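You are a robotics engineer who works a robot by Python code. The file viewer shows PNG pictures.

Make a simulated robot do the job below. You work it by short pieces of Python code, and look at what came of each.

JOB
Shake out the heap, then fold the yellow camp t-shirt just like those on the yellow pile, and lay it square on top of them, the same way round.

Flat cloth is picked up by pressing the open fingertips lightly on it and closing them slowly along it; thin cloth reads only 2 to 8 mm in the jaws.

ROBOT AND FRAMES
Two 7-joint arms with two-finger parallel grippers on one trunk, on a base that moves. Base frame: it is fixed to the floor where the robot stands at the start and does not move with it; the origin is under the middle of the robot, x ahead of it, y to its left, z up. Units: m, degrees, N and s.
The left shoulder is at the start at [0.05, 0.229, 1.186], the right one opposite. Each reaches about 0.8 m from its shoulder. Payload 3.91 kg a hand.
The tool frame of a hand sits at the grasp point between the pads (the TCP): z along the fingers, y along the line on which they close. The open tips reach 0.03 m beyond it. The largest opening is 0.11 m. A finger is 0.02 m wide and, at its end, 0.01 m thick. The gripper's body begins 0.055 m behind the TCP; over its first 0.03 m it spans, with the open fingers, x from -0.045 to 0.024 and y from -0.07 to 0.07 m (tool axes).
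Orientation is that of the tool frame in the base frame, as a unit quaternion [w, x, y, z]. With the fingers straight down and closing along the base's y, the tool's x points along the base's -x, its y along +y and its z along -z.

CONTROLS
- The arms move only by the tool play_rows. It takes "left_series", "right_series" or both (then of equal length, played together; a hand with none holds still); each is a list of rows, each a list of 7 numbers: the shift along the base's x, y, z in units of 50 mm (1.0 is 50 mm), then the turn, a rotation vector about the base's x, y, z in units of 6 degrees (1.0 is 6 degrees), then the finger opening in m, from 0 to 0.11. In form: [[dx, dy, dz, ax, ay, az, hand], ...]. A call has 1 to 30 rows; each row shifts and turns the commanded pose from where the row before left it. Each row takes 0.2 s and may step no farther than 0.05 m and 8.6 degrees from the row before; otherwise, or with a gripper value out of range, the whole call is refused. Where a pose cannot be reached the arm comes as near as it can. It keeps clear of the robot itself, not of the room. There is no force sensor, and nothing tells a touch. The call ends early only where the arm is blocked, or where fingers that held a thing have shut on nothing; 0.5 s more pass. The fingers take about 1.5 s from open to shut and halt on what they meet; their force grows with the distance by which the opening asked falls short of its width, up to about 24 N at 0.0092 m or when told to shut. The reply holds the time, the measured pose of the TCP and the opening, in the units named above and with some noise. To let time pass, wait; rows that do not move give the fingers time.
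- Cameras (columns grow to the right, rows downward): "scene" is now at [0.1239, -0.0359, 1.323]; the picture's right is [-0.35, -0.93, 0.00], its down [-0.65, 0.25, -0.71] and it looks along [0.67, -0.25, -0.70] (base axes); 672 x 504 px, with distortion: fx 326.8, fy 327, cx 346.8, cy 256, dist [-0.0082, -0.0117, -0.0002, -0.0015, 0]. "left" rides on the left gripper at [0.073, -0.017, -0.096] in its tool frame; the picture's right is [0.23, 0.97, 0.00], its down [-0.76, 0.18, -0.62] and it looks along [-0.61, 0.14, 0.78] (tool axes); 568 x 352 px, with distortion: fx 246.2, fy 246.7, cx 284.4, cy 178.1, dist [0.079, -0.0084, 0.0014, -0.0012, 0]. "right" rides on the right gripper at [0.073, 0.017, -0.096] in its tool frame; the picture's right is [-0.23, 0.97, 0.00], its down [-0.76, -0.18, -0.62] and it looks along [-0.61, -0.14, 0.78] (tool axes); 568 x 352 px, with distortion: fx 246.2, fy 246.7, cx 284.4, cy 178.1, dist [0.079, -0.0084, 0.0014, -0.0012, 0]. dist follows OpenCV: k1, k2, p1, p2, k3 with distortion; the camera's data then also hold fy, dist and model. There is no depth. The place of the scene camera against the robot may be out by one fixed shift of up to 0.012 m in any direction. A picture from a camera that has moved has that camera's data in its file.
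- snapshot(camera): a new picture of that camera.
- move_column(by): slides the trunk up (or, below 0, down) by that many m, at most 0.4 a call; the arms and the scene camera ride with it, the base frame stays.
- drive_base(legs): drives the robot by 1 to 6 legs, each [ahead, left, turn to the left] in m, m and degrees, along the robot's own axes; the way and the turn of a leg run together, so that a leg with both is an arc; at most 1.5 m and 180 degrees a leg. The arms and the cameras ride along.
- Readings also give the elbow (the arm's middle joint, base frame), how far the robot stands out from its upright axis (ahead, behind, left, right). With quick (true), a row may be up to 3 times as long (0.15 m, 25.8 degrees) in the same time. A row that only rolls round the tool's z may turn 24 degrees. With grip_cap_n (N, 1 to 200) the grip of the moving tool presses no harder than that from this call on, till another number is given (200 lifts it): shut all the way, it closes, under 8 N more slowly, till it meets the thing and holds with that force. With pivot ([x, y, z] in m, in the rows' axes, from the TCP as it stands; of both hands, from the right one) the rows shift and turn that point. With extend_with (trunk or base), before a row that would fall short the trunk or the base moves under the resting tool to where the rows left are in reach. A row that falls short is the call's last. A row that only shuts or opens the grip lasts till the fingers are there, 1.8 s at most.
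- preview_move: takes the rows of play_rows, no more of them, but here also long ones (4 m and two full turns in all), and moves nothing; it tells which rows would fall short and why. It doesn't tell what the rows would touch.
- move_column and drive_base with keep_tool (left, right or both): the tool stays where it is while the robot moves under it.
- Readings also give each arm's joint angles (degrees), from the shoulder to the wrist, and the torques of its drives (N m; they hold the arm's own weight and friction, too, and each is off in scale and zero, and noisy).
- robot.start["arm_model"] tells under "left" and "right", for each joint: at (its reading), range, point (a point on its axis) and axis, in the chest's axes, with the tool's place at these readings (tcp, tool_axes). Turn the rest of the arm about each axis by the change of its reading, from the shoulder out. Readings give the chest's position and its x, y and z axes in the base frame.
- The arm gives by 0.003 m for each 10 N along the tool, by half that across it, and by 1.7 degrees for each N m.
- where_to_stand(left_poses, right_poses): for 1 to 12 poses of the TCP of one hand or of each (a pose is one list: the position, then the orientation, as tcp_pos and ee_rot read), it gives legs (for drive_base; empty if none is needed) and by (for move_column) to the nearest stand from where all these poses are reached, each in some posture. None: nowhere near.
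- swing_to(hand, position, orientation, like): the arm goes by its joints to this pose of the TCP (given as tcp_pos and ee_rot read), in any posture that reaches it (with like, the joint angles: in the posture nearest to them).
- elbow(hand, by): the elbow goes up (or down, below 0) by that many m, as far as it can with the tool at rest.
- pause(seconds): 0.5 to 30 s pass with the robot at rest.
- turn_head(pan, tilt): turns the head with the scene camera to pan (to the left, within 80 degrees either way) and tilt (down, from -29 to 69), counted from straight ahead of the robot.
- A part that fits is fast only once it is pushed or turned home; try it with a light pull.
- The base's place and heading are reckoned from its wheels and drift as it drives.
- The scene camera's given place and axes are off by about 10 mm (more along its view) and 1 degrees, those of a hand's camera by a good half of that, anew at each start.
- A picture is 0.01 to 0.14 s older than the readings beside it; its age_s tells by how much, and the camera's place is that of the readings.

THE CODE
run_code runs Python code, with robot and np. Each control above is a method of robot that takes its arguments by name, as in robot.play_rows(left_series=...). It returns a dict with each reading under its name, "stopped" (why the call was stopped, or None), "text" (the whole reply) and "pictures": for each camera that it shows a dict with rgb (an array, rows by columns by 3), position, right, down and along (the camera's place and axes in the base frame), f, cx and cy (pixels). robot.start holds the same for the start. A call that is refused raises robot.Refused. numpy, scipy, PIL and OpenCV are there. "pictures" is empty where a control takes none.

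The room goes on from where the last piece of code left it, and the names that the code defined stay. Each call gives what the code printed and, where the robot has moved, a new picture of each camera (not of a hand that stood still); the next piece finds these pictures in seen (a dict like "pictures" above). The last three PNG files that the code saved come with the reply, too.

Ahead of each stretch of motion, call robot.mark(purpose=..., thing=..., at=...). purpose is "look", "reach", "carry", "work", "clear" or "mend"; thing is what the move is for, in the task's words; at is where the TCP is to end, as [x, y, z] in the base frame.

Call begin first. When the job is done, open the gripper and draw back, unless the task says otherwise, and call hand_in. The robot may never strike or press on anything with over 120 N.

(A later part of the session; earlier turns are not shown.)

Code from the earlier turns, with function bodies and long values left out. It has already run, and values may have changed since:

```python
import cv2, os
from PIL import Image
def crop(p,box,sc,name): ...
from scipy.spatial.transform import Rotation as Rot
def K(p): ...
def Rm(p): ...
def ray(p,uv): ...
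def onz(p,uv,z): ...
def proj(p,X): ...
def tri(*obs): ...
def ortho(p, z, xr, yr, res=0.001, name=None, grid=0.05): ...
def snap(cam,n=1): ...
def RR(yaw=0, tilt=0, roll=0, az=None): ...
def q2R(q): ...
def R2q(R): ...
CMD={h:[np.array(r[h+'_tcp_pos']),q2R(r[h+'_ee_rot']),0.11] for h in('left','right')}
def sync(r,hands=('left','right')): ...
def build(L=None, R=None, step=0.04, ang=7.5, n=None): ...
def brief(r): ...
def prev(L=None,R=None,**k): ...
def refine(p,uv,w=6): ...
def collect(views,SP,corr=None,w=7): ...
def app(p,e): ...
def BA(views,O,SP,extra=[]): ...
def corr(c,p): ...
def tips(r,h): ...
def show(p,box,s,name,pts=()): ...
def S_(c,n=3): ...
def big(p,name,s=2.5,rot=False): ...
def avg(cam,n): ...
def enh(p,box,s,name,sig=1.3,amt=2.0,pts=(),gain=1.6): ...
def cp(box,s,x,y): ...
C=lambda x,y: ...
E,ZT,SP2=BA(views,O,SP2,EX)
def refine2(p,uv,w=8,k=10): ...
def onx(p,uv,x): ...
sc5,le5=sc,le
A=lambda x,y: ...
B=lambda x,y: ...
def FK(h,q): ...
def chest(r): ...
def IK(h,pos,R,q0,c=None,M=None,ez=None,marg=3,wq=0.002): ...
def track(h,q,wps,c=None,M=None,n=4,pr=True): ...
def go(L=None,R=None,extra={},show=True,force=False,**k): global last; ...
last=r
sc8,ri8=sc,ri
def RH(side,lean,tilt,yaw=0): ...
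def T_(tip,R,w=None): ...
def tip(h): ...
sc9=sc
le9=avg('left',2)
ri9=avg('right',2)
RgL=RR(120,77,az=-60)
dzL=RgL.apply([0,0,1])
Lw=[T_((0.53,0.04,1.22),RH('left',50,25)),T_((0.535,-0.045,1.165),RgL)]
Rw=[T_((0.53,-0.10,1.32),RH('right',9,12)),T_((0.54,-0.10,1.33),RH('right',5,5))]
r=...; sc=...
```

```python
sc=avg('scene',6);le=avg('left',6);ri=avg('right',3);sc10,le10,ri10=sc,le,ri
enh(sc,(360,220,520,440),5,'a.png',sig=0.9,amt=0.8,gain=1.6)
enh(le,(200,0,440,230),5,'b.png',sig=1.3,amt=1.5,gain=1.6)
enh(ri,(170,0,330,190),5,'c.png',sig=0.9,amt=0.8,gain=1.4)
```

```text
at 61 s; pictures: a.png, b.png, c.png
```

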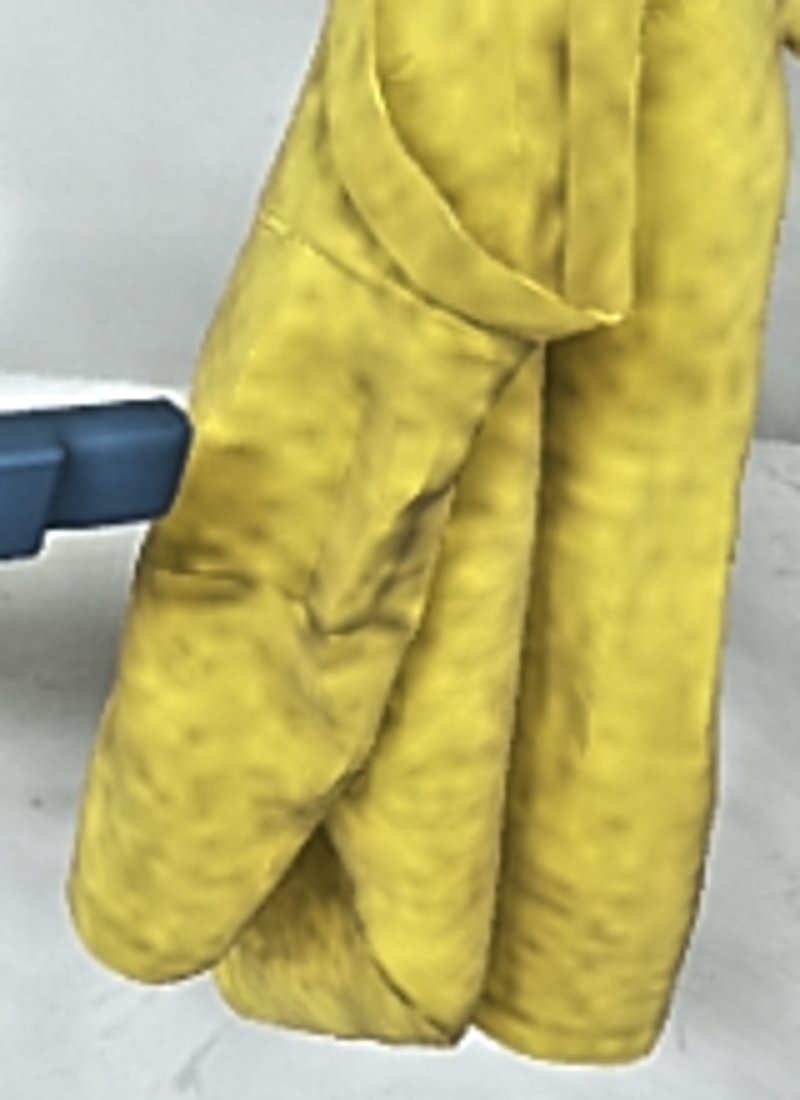

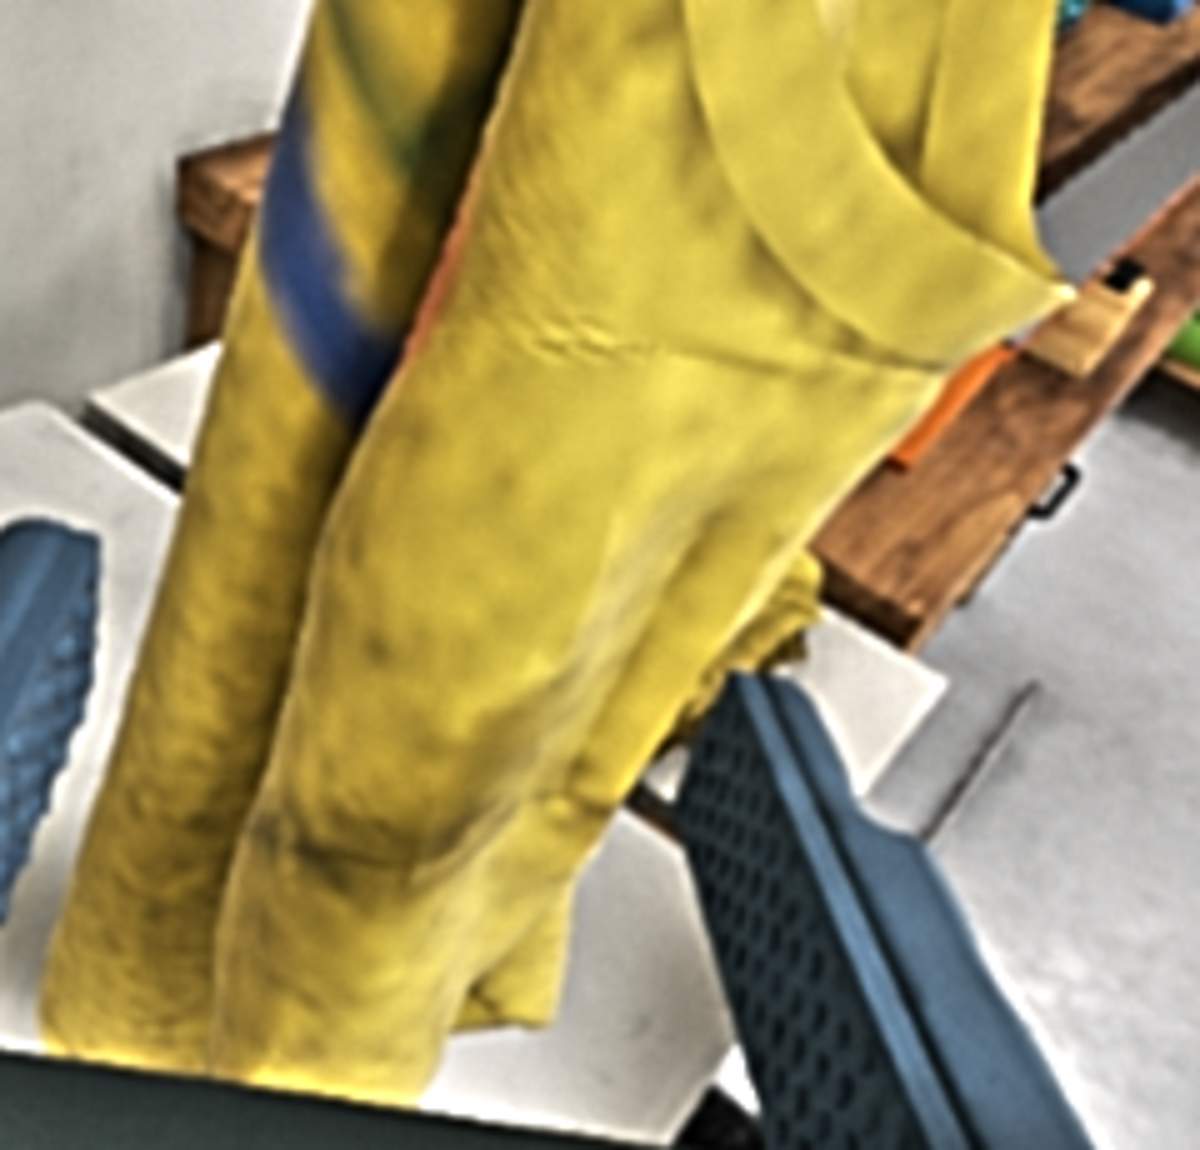

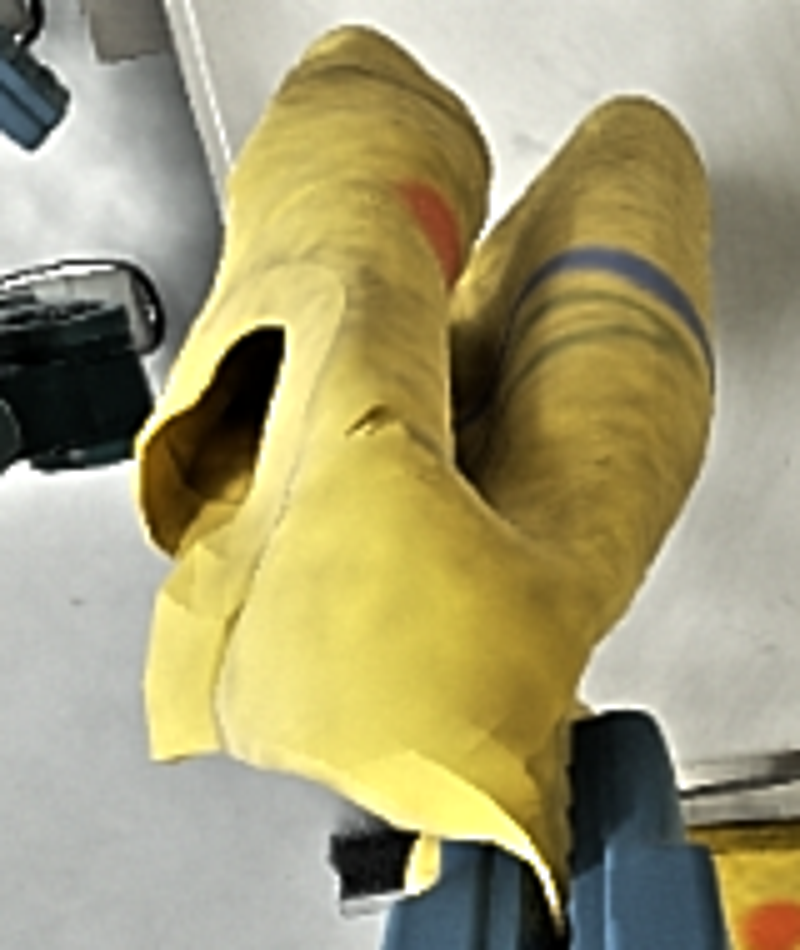

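```python
A=lambda x,y:(sc10,cp((360,220),5,x,y));B=lambda x,y:(le10,cp((200,0),5,x,y))
print('collar tip',tri(A(625,318),B(1072,292)))
print('collar/shoulder',tri(A(535,343),B(945,372)))
print('armhole/shoulder',tri(A(412,632),B(615,805)))
print('armhole front',tri(A(325,632),B(530,800)))
print('armhole front2',tri(A(240,585),B(415,868)))
print('armhole front3',tri(A(155,572),B(290,850)))
print('crease',tri(A(275,225),B(560,340)))
print('pleat hem',tri(A(455,1043),B(552,1025)))
```

```text
collar tip (array([ 0.468 , -0.0883,  1.2038]), [0.0004, 0.0004])
collar/shoulder (array([ 0.476 , -0.0773,  1.1928]), [0.0002, 0.0002])
armhole/shoulder (array([ 0.4886, -0.0679,  1.1071]), [0.0042, 0.0042])
armhole front (array([ 0.4994, -0.0553,  1.1019]), [0.0014, 0.0014])
armhole front2 (array([ 0.5113, -0.0353,  1.0978]), [0.0037, 0.0037])
armhole front3 (array([ 0.5288, -0.0213,  1.0911]), [0.0024, 0.0024])
crease (array([ 0.5154, -0.0362,  1.1925]), [0.0002, 0.0002])
pleat hem (array([ 0.4778, -0.0954,  0.9938]), [0.0006, 0.0006])
at 61 s; pictures: none, as the robot has not moved
```

```python
for nm,p in(('a.png',ri9),('b.png',le9),('c.png',ri8)):
    im=p['rgb'].copy()
    for x,col in((0.62,(255,0,0)),(0.66,(0,255,0)),(0.7,(0,0,255)),(0.74,(255,0,255))):
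        a,b=onx(sc5,[(83,101),(553,105)],x);P=a+(b-a)*np.linspace(0,1,30)[:,None]
        c=(P-p['position'])@Rm(p)
        for uv,cc in zip(proj(p,P),c):
            if cc[2]>0.02 and np.hypot(cc[0],cc[1])/cc[2]<1.6: cv2.circle(im,tuple(int(v) for v in uv),2,col,-1)
    Image.fromarray(im).resize((1136,704)).save(nm)
```

```text
at 61 s; pictures: a.png, b.png, c.png
```

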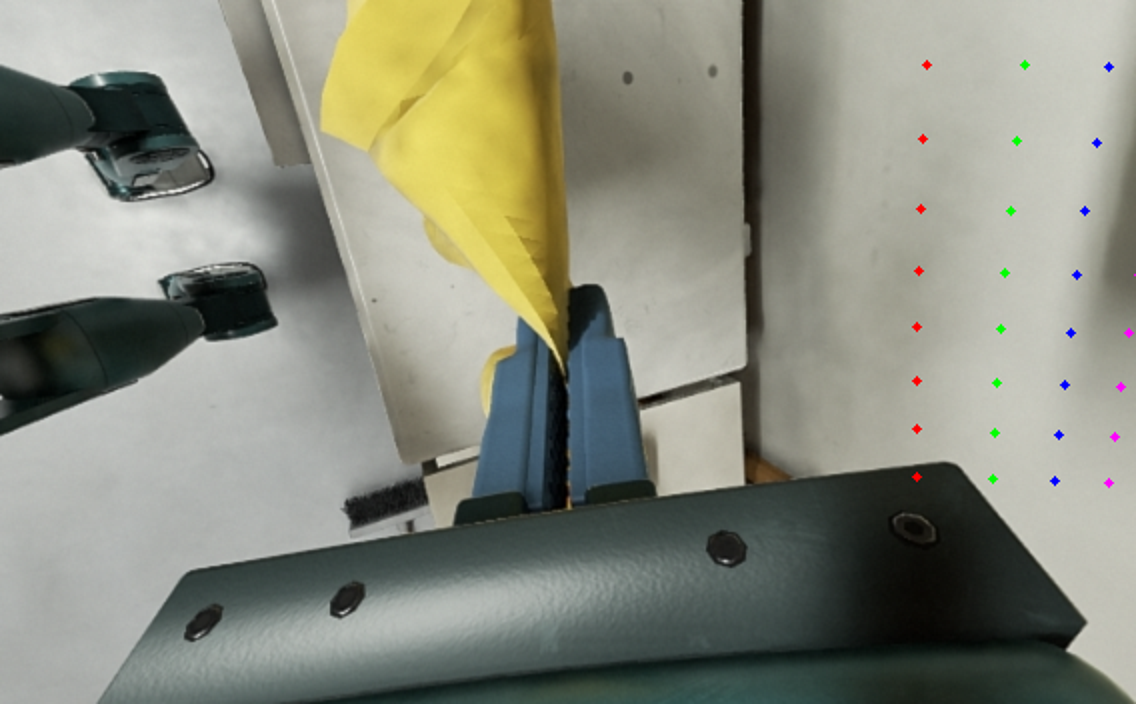

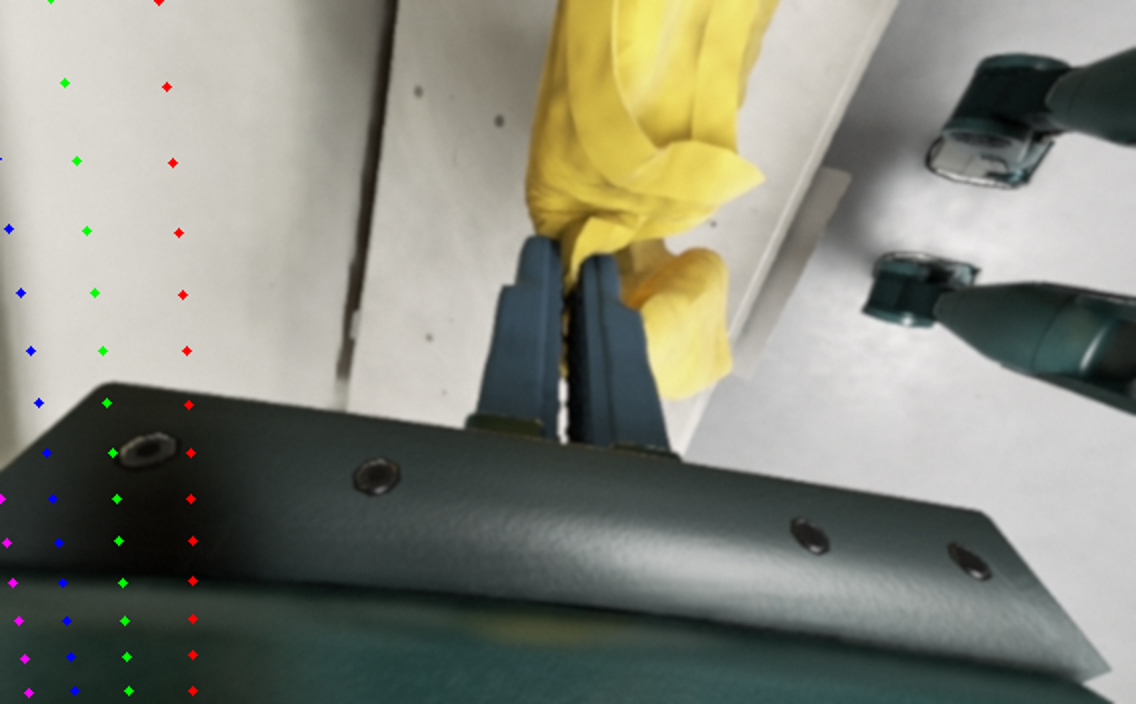

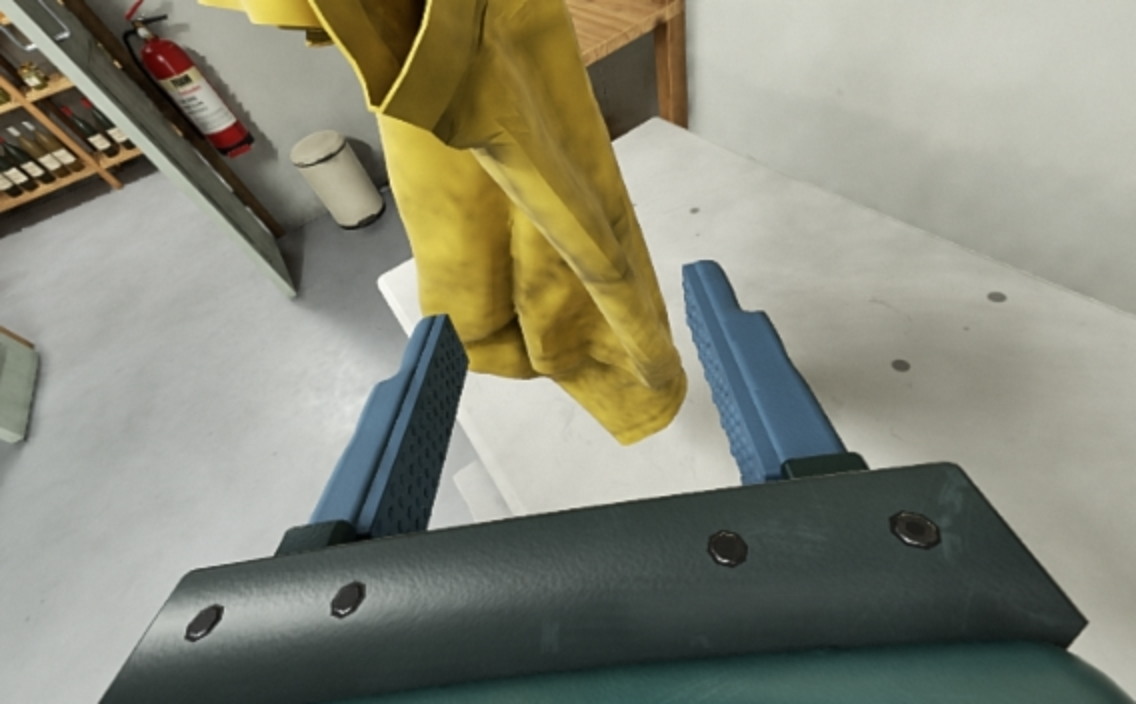

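```python
Rr=Rot.from_euler('z',-75,degrees=True)*CMD['right'][1]
seamL=np.array([0.557,-0.045,1.123]);RgL=RR(145,77,az=-35);dzL=RgL.apply([0,0,1])
robot.mark(purpose="reach",thing="left shoulder seam of the t-shirt",at=seamL.tolist())
r=go(L=[(seamL-0.095*dzL,RgL,0.05)],R=[T_((0.54,-0.105,1.33),Rr)],ang=6.5)
if r is not None:
    sc=avg('scene',6);le=avg('left',6);ri=avg('right',3);sc11,le11,ri11=sc,le,ri
    enh(sc,(360,220,540,440),5,'a.png',sig=0.9,amt=0.8,gain=1.6)
    enh(le,(180,0,420,230),5,'b.png',sig=1.3,amt=1.5,gain=1.6)
```

```text
t 64.2 stopped None
left [0.4809, 0.0082, 1.1444] err [-0.3  0.1  0. ] rot err 0.1 w 0.0489 q [136.9, 23.3, -132.1, 143.5, 6.6, -61.1, -47.4] tq [8.5, 1.21, 2.63, -1.8, -0.57, -0.7, 0.09] elb [0.339, 0.3381, 1.388]
right [0.5384, -0.1033, 1.3599] err [ 1.6 -0.1  0.1] rot err 0.3 w 0.0035 q [144.7, 12.5, -113.5, 59.7, -46.7, 108.2, 27.6] tq [11.43, 3.4, 3.68, -3.58, -0.17, 0.0, -0.04] elb [0.3139, -0.2781, 1.4311]
base [0.0813, 0.0014, -0.1] chest [0.0805, -0.0002, 1.1853] out [0.55, 0.3, 0.41, 0.35]
at 65 s; pictures: scene, right, left, a.png, b.png
```

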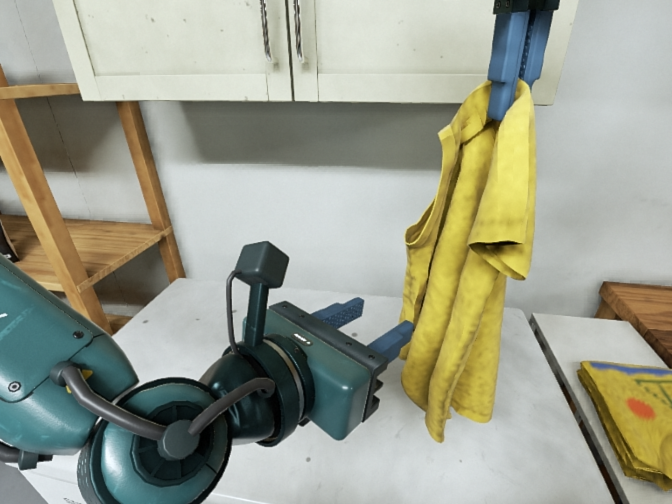

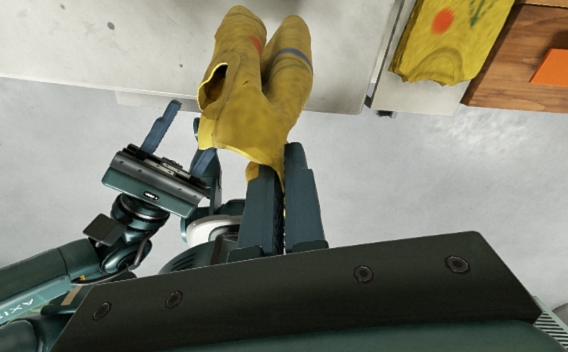

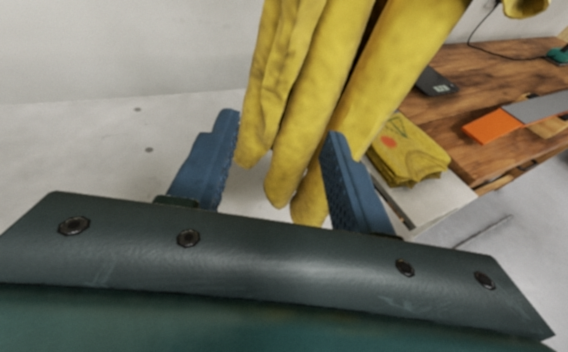

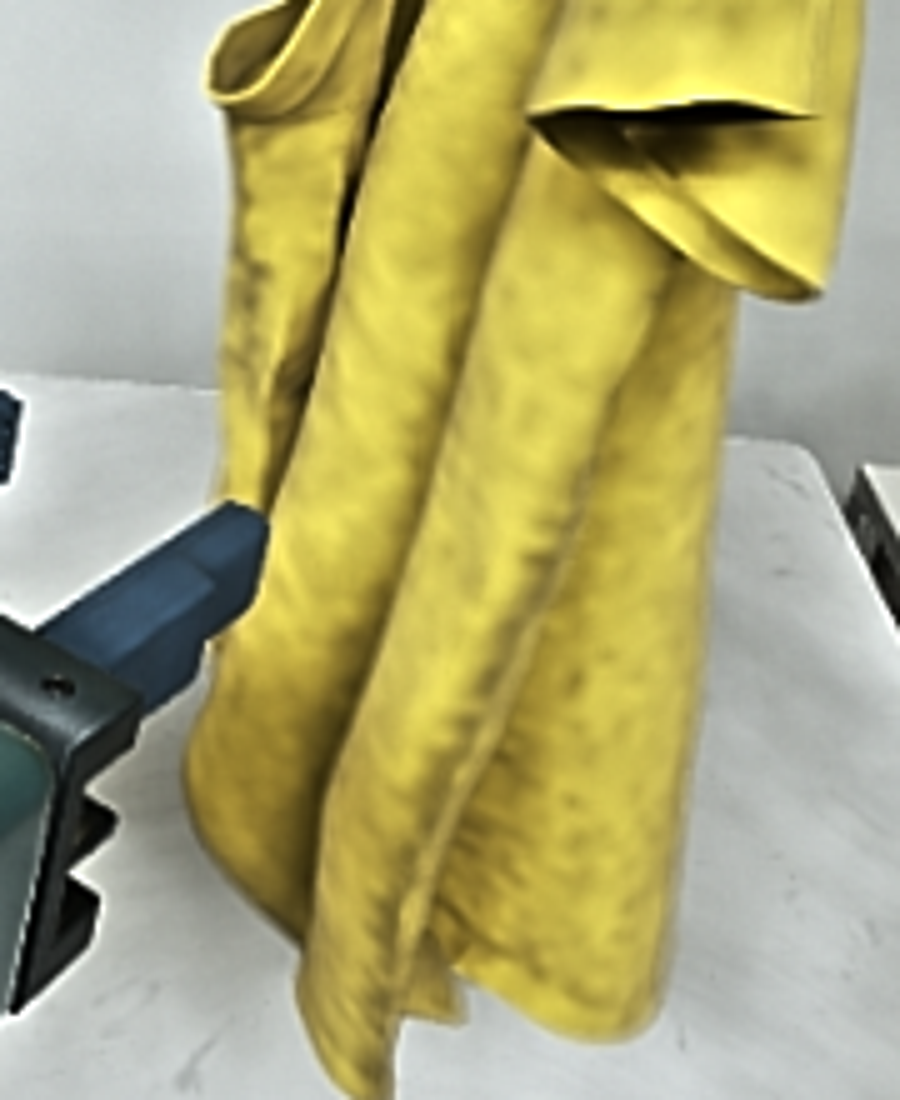

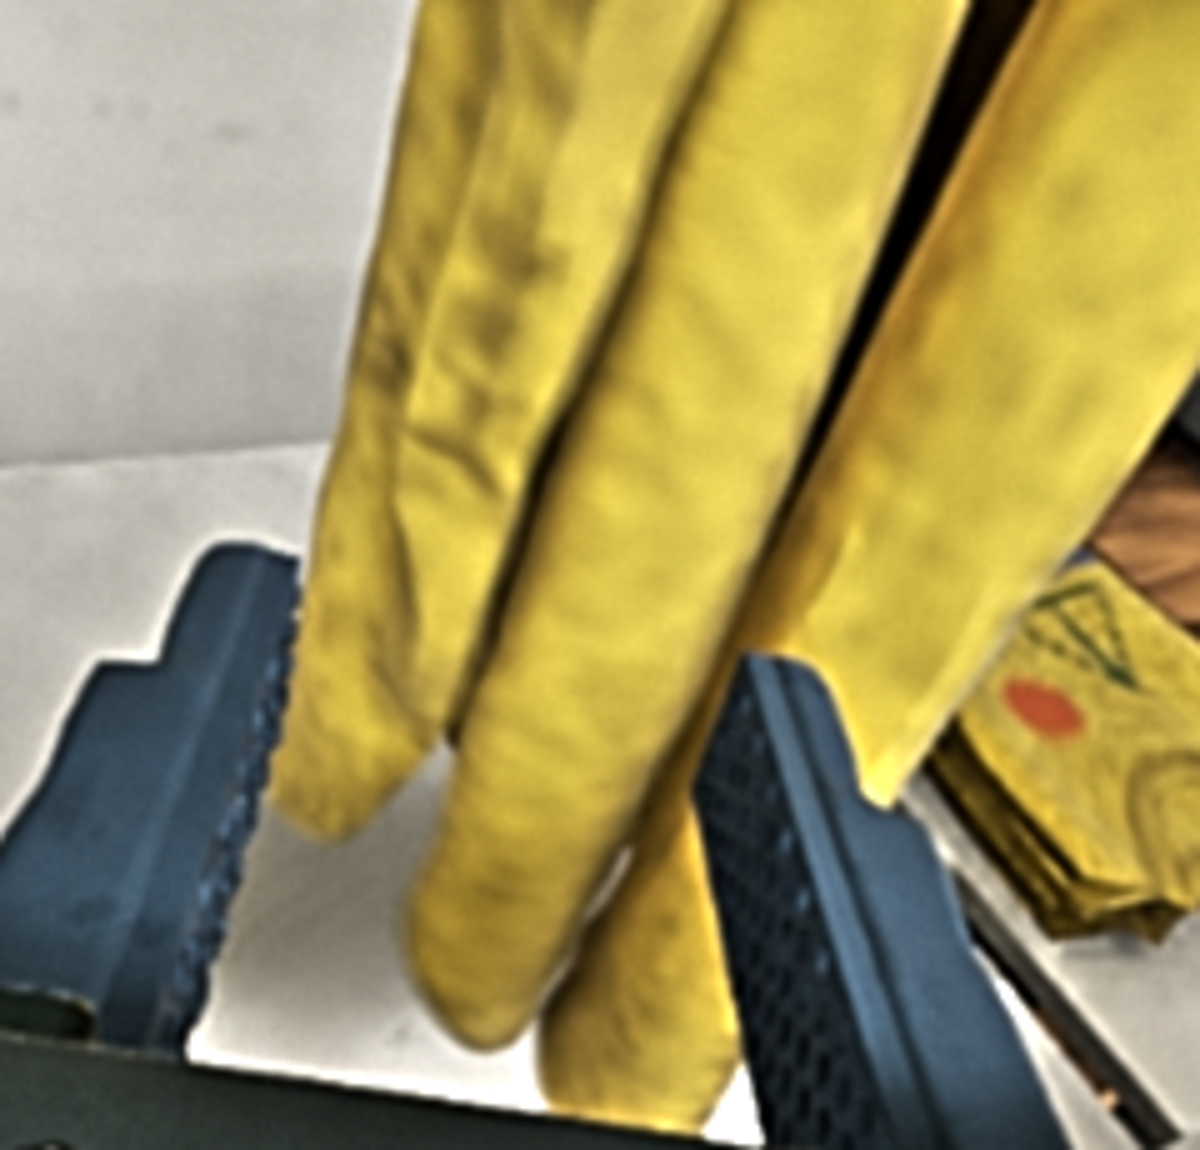

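```python
Rz=Rot.from_euler('z',-75,degrees=True).as_matrix();c0=np.array([0.54,-0.10,0]);c1=np.array([0.5415,-0.105,0])
def mv(p):
    q=dict(p);q['position']=Rz@(p['position']-c0)+c1
    for k in('right','down','along'):q[k]=Rz@p[k]
    return q
A0=lambda x,y:(mv(sc10),cp((360,220),5,x,y));B0=lambda x,y:(mv(le10),cp((200,0),5,x,y));B1=lambda x,y:(le11,cp((180,0),5,x,y));A1=lambda x,y:(sc11,cp((360,220),5,x,y))
print('junction',tri(A0(412,632),B0(615,805),B1(408,425)))
print('collar tip',tri(A0(625,318),B0(1072,292),A1(215,100)))
print('collar seam',tri(A0(535,343),B0(945,372),A1(235,122)))
J=tri(A0(412,632),B0(615,805),B1(408,425))[0];Cc=tri(A0(535,343),B0(945,372),A1(235,122))[0]
enh(le11,(180,0,420,230),4,'b.png',sig=1.3,amt=1.5,gain=1.6,pts=[J+(Cc-J)*s for s in np.linspace(0,1,6)])
enh(sc11,(360,220,540,440),4,'a.png',sig=0.9,amt=0.8,gain=1.6,pts=[J+(Cc-J)*s for s in np.linspace(0,1,6)])
```

```text
junction (array([ 0.5667, -0.0376,  1.1185]), [0.0091, 0.0066, 0.0059])
collar tip (array([ 0.5373, -0.0277,  1.2068]), [0.0025, 0.0039, 0.0035])
collar seam (array([ 0.5497, -0.0332,  1.1958]), [0.0025, 0.0033, 0.0029])
at 65 s; pictures: b.png, a.png
```

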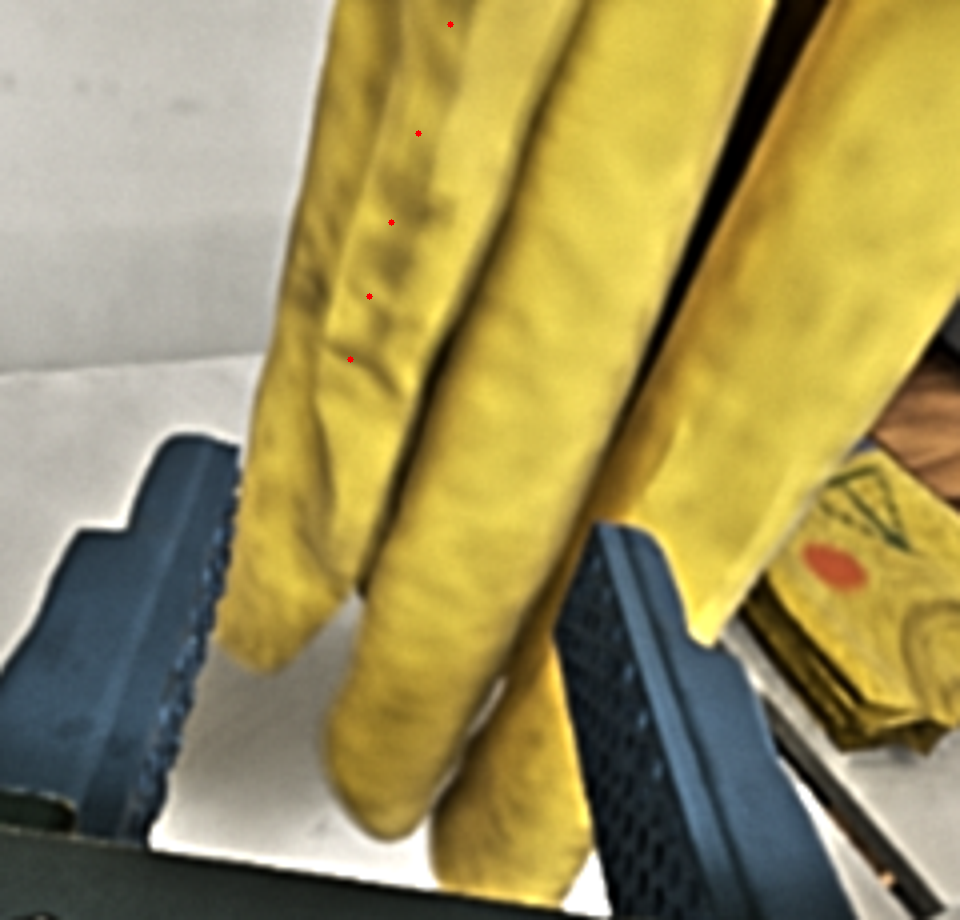

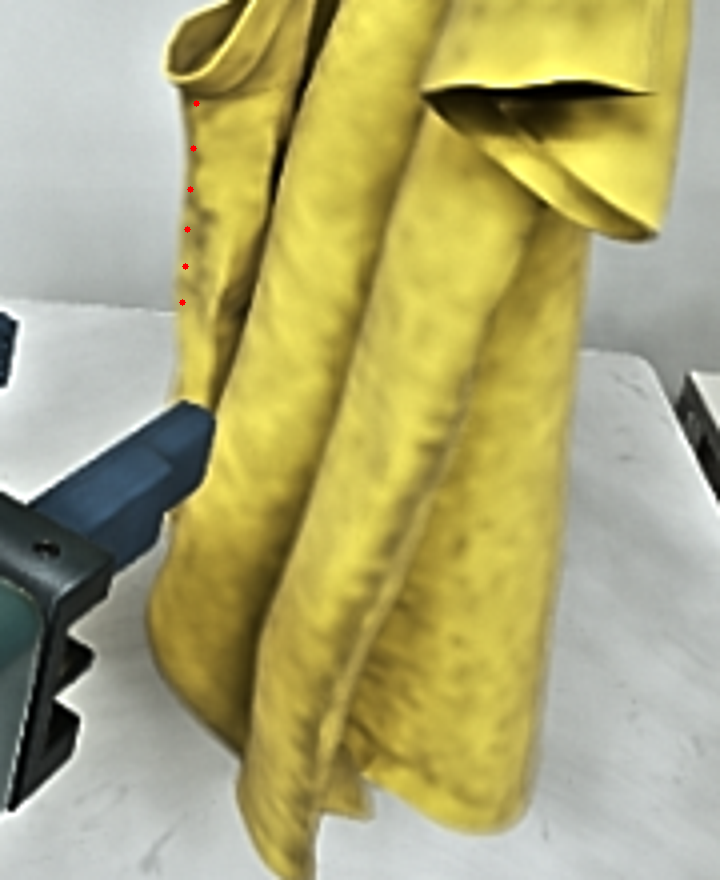

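```python
def onzs(p,uv,zs): return np.array([onz(p,uv,z) for z in zs])
def curve_tri(o1,c2):
    best=None
    p2=c2[0][0];P=np.array([c[1] for c in c2])
    for i in range(len(P)-1):
        for s in np.linspace(0,1,21):
            X,e=tri(o1,(p2,P[i]+(P[i+1]-P[i])*s))
            if best is None or e[0]<best[1]: best=(X,e[0])
    return best
val=[A1(385,90),A1(345,220),A1(315,370),A1(275,490),A1(240,600)]
for b in [(700,60),(650,200),(590,350),(535,470)]: print('valley',curve_tri(B1(*b),val))
sm=[A1(235,122),A1(245,270),A1(235,360),A1(235,450)]
for b in [(530,260),(500,320),(465,390)]: print('seam',curve_tri(B1(*b),sm))
print(le11['position'])
```

```text
valley (array([ 0.557 , -0.0592,  1.1757]), 0.0003)
valley (array([ 0.5581, -0.0583,  1.1594]), 0.0002)
valley (array([ 0.5613, -0.0579,  1.1364]), 0.0003)
valley (array([ 0.5646, -0.0564,  1.1128]), 0.0003)
seam (array([ 0.5538, -0.0369,  1.1552]), 0.0002)
seam (array([ 0.5578, -0.0375,  1.1444]), 0.0002)
seam (array([ 0.5638, -0.0384,  1.1302]), 0.0002)
[0.42487754 0.06571754 1.23152205]
at 65 s; pictures: none, as the robot has not moved
```

```python
RgL=RR(135,80,az=-45);dzL=RgL.apply([0,0,1])
tp=np.array([0.5835,-0.0495,1.132])
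robot.mark(purpose="reach",thing="left shoulder seam of the t-shirt",at=T_(tp,RgL)[0].tolist())
r=go(L=[T_(tp-0.045*dzL,RgL,0.04),T_(tp,RgL)],step=[0.025,0.015])
if r is not None:
    sc=avg('scene',2);le=avg('left',3)
    enh(le,(180,0,420,230),4,'b.png',sig=1.3,amt=1.5,gain=1.4)
    enh(sc,(340,220,520,440),4,'a.png',sig=0.9,amt=0.8,gain=1.4)
```

```text
t 67.1 stopped None
left [0.5628, -0.0288, 1.1373] err [ 0.2 -0.2  0.1] rot err 0.2 w 0.04 q [120.9, 27.9, -126.4, 123.2, -9.0, -40.5, -53.4] tq [10.54, 1.03, 4.23, -1.31, -0.51, -0.81, 0.17] elb [0.378, 0.36, 1.3202]
right [0.5381, -0.1027, 1.3597] err [ 1.3  0.5 -0.1] rot err 0.2 w 0.0035 q [144.7, 12.5, -113.4, 59.9, -46.7, 108.1, 27.7] tq [11.12, 3.04, 3.64, -3.67, -0.15, 0.02, 0.0] elb [0.3138, -0.2781, 1.4321]
base [0.0813, 0.0014, -0.1] chest [0.0806, -0.0001, 1.186] out [0.55, 0.3, 0.43, 0.35]
at 67 s; pictures: scene, left, b.png, a.png
```

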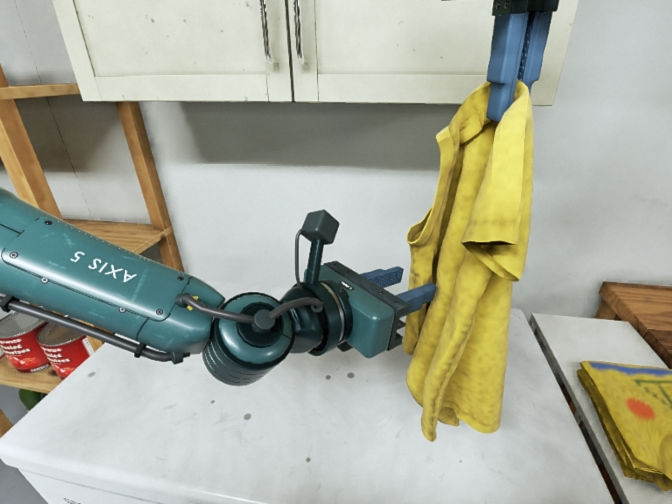

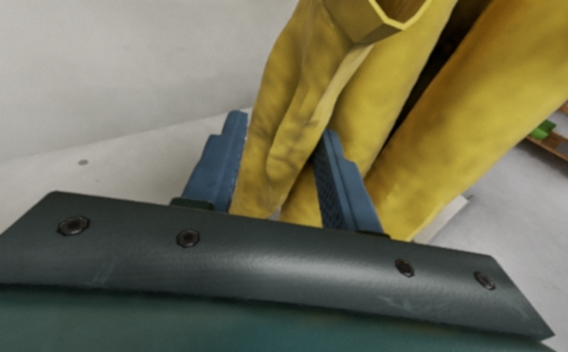

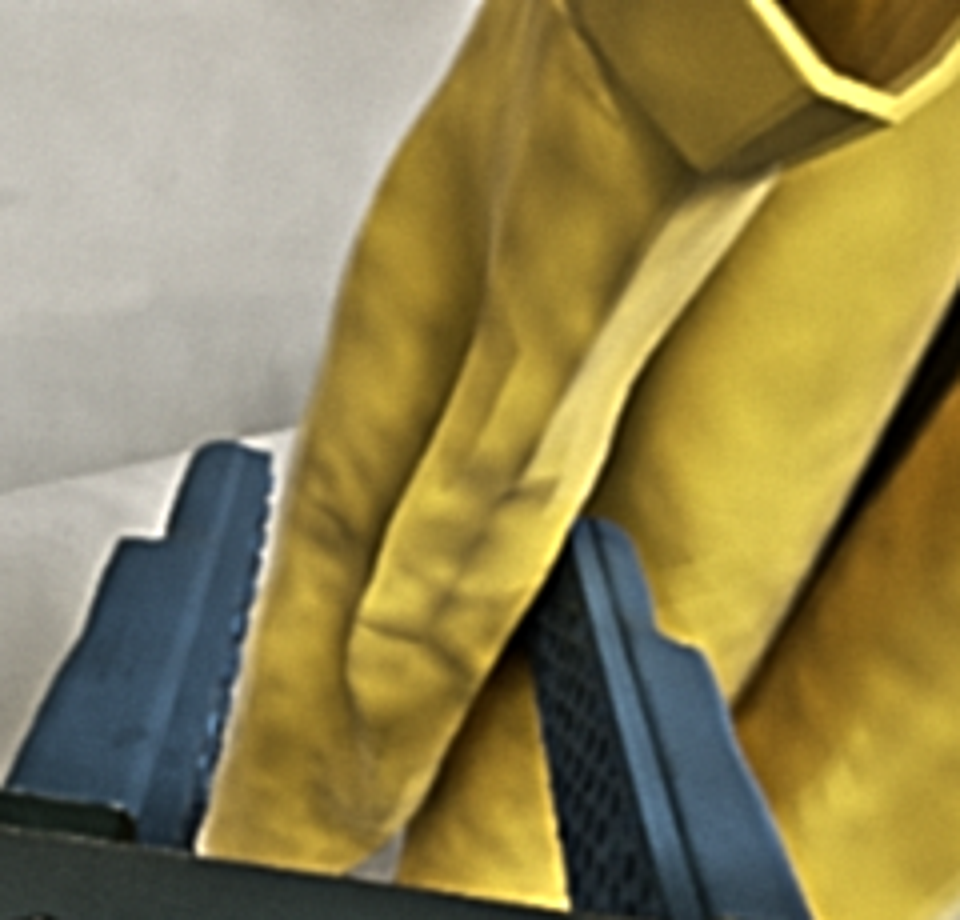

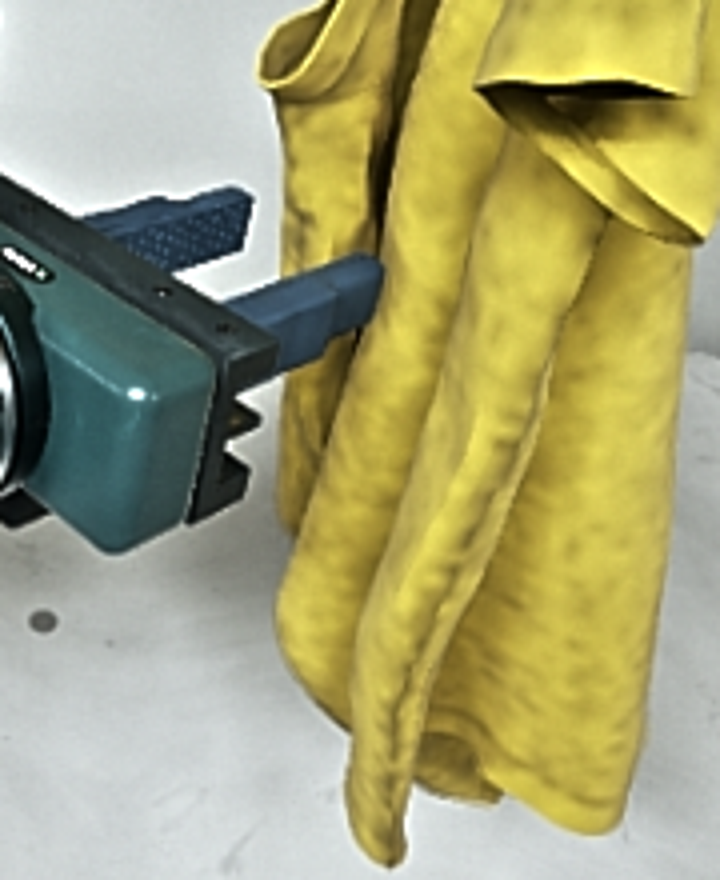

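```python
print(CMD['left'][0], CMD['left'][2], last['time'])
r=go(L=[T_(tp+0.003*dzL,RgL,0.033),(None,None,0.0),(None,None,0.0)],n=[1,4,2])
if r is not None:
    le=avg('left',2)
    enh(le,(180,0,420,230),4,'b.png',sig=1.3,amt=1.5,gain=1.4)
```

```text
[ 0.56260907 -0.02860907  1.13720945] 0.04 67.1
t 76.2 stopped None
left [0.5651, -0.0305, 1.1361] err [ 0.4  0.2 -0.6] rot err 0.2 w 0.003 q [120.5, 27.4, -126.3, 122.5, -9.0, -40.4, -53.3] tq [10.55, 0.49, 4.46, -1.62, -0.46, -0.68, 0.22] elb [0.38, 0.357, 1.319]
right [0.5381, -0.1027, 1.3596] err [ 1.3  0.5 -0.2] rot err 0.2 w 0.0035 q [144.7, 12.5, -113.4, 59.9, -46.7, 108.1, 27.7] tq [11.38, 3.19, 3.48, -3.71, -0.13, 0.04, 0.01] elb [0.3138, -0.2781, 1.4321]
base [0.0813, 0.0014, -0.1] chest [0.0806, -0.0001, 1.186] out [0.55, 0.3, 0.42, 0.35]
at 76 s; pictures: scene, left, b.png
```

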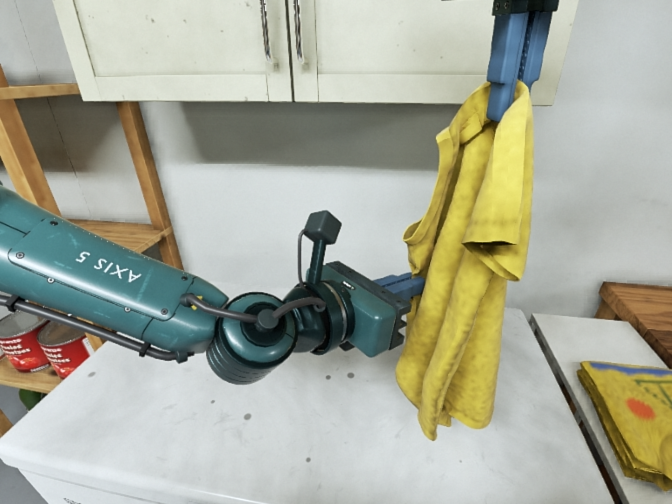

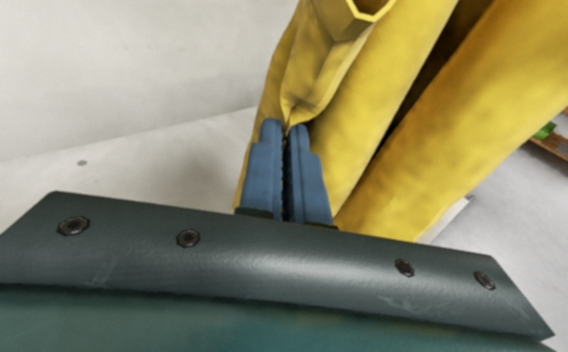

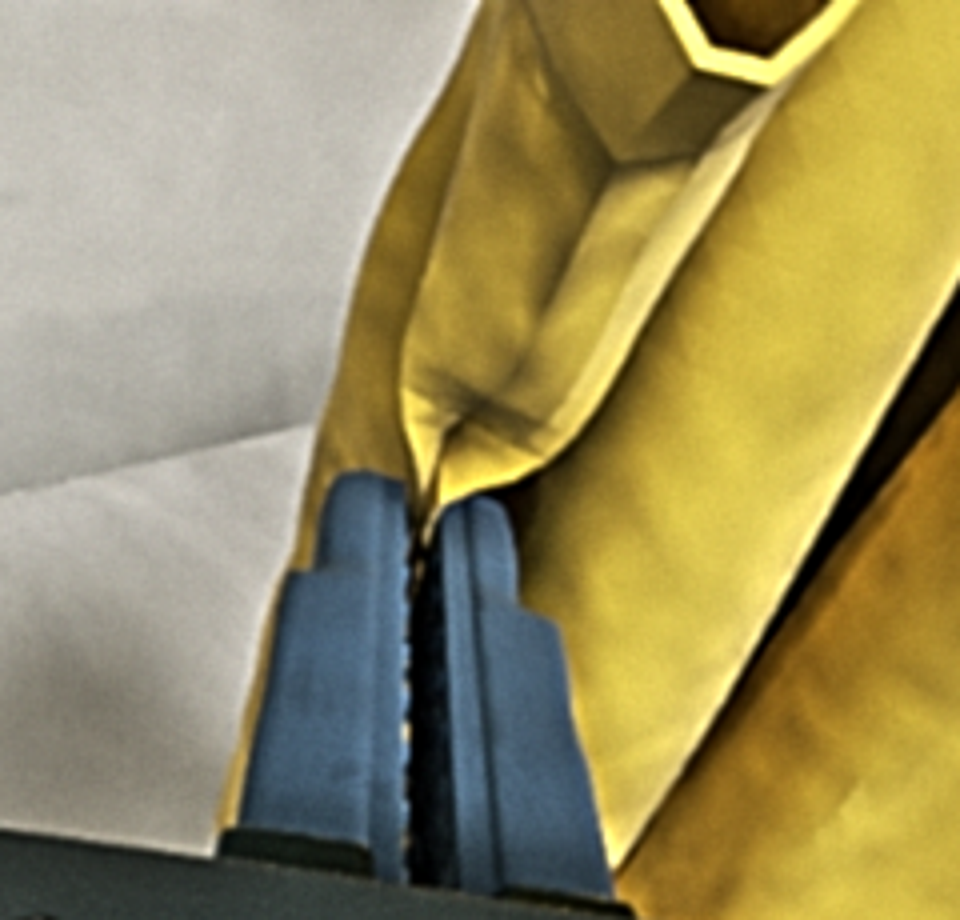

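```python
Lw=[T_((0.56,0.0,1.16),RR(112,70,az=-66)),T_((0.54,0.07,1.23),RH('left',45,22)),T_((0.52,0.113,1.30),RH('left',18,18))]
Rw=[T_((0.535,-0.11,1.325),RH('right',7,7,yaw=-48)),T_((0.53,-0.113,1.315),RH('right',12,12,yaw=-24)),T_((0.52,-0.113,1.30),RH('right',18,18))]
for a,b in zip(Lw,Rw): print(np.linalg.norm(a[0]+a[1].apply([0,0,.03])-b[0]-b[1].apply([0,0,.03])))
_=track('left',last['left_joint angles'],Lw)
robot.mark(purpose="work",thing="spread the t-shirt by its shoulders to shake it out",at=Lw[-1][0].tolist())
r=go(L=Lw,R=Rw,step=0.03)
if r is not None:
    sc=avg('scene',2);big(sc,'a.png',2)
```

```text
0.1998749609130669
0.20202475095888622
0.226
   [0.549 0.026 1.17 ] [ 127.1   44.5 -124.9  117.5  -16.2    4.9  -56.9] (0, 0) elb [0.323 0.434 1.317] wr [0.476 0.189 1.235]
   [0.532 0.091 1.25 ] [ 148.3   44.  -129.6  106.2  -26.2   43.1  -64.2] (0, 0) elb [0.264 0.433 1.378] wr [0.482 0.226 1.374]
   [0.511 0.122 1.327] [ 163.6   28.7 -134.    91.8  -29.1   71.2  -52.7] (0, 0) elb [0.223 0.365 1.449] wr [0.455 0.181 1.499]
t 79.5 stopped None
left [0.5115, 0.1224, 1.3274] err [0.3 0.1 0.3] rot err 0.2 w 0.003 q [152.0, 35.4, -115.7, 91.3, -43.5, 78.9, -42.5] tq [7.52, -2.01, 3.27, -4.46, 0.06, -0.54, 0.1] elb [0.262, 0.3939, 1.4128]
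right [0.512, -0.1214, 1.328] err [0.8 0.9 0.9] rot err 0.1 w 0.0035 q [139.4, 38.3, -97.6, 91.3, -54.6, 86.7, -35.5] tq [10.32, -0.6, 5.23, -3.44, -0.16, -0.26, -0.06] elb [0.299, -0.4061, 1.3771]
base [0.0813, 0.0014, -0.1] chest [0.0807, -0.0001, 1.1846] out [0.47, 0.3, 0.46, 0.47]
at 80 s; pictures: scene, right, left, a.png
```

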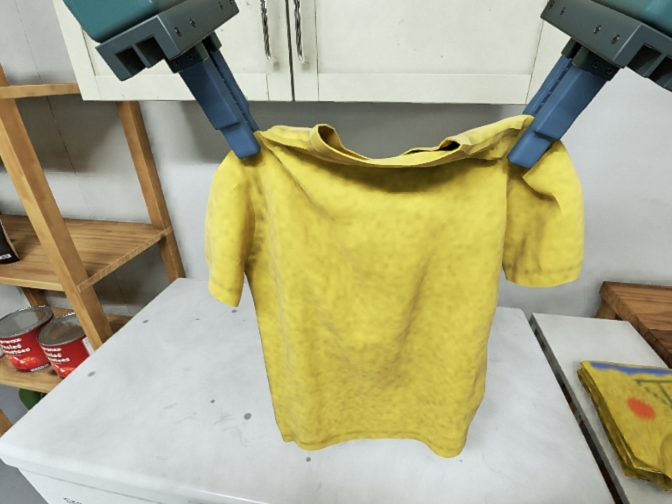

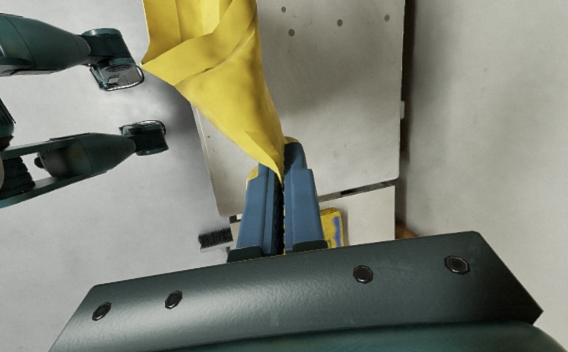

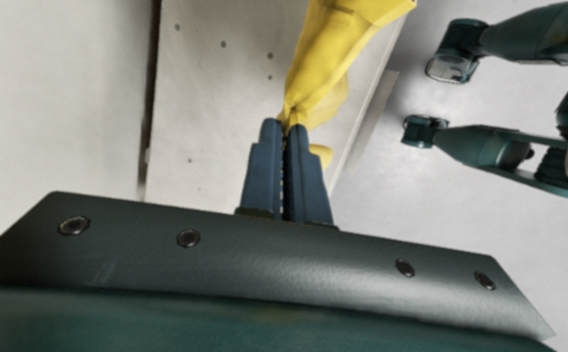

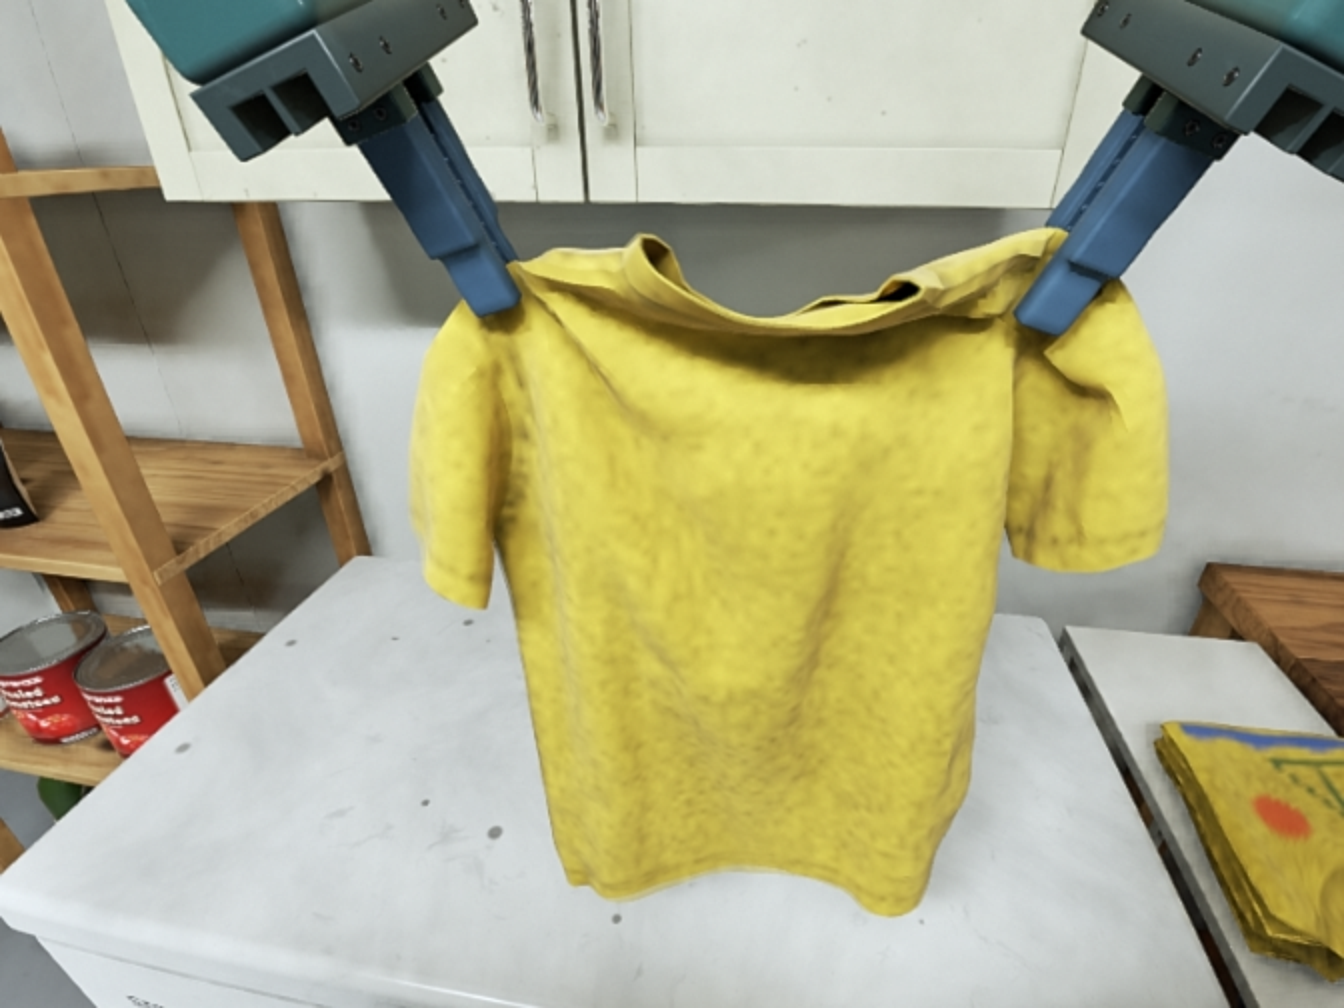

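```python
robot.mark(purpose="work",thing="shake out the yellow camp t-shirt",at=[0.5,0.135,1.33])
r=go(L=[T_((0.52,0.125,1.30),RH('left',18,18))],R=[T_((0.52,-0.125,1.30),RH('right',18,18))],n=[2],show=False)
sc=avg('scene',1);big(sc,'a.png',1.5)
def row(d): return [d[0]/.05,d[1]/.05,d[2]/.05,0,0,0,0.0]
sh=[row((0.03,0,0.05)),row((-0.06,0,-0.09)),row((0.06,0,0.09)),row((-0.06,0,-0.09)),row((0.03,0,0.04)),row((0,0,0)),row((0,0,0))]
print(robot.preview_move(left_series=sh,right_series=sh)['text'])
brief(r)
```

```text
every row is in reach
t 80.6 stopped None
left [0.5114, 0.1344, 1.3272] err [0.2 0.1 0.1] rot err 0.1 w 0.003 q [152.0, 37.2, -115.8, 91.7, -43.9, 79.6, -43.5] tq [8.41, -1.94, 3.12, -4.32, -0.02, -0.49, 0.1] elb [0.2591, 0.4021, 1.4079]
right [0.5125, -0.1334, 1.3277] err [1.3 0.9 0.6] rot err 0.1 w 0.0035 q [139.3, 40.0, -97.5, 91.5, -54.8, 87.6, -36.5] tq [9.56, -0.64, 5.0, -2.76, -0.16, -0.31, 0.03] elb [0.296, -0.413, 1.3732]
base [0.0813, 0.0014, -0.1] chest [0.0807, 0.0001, 1.1848] out [0.47, 0.3, 0.47, 0.48]
at 81 s; pictures: scene, right, left, a.png
```

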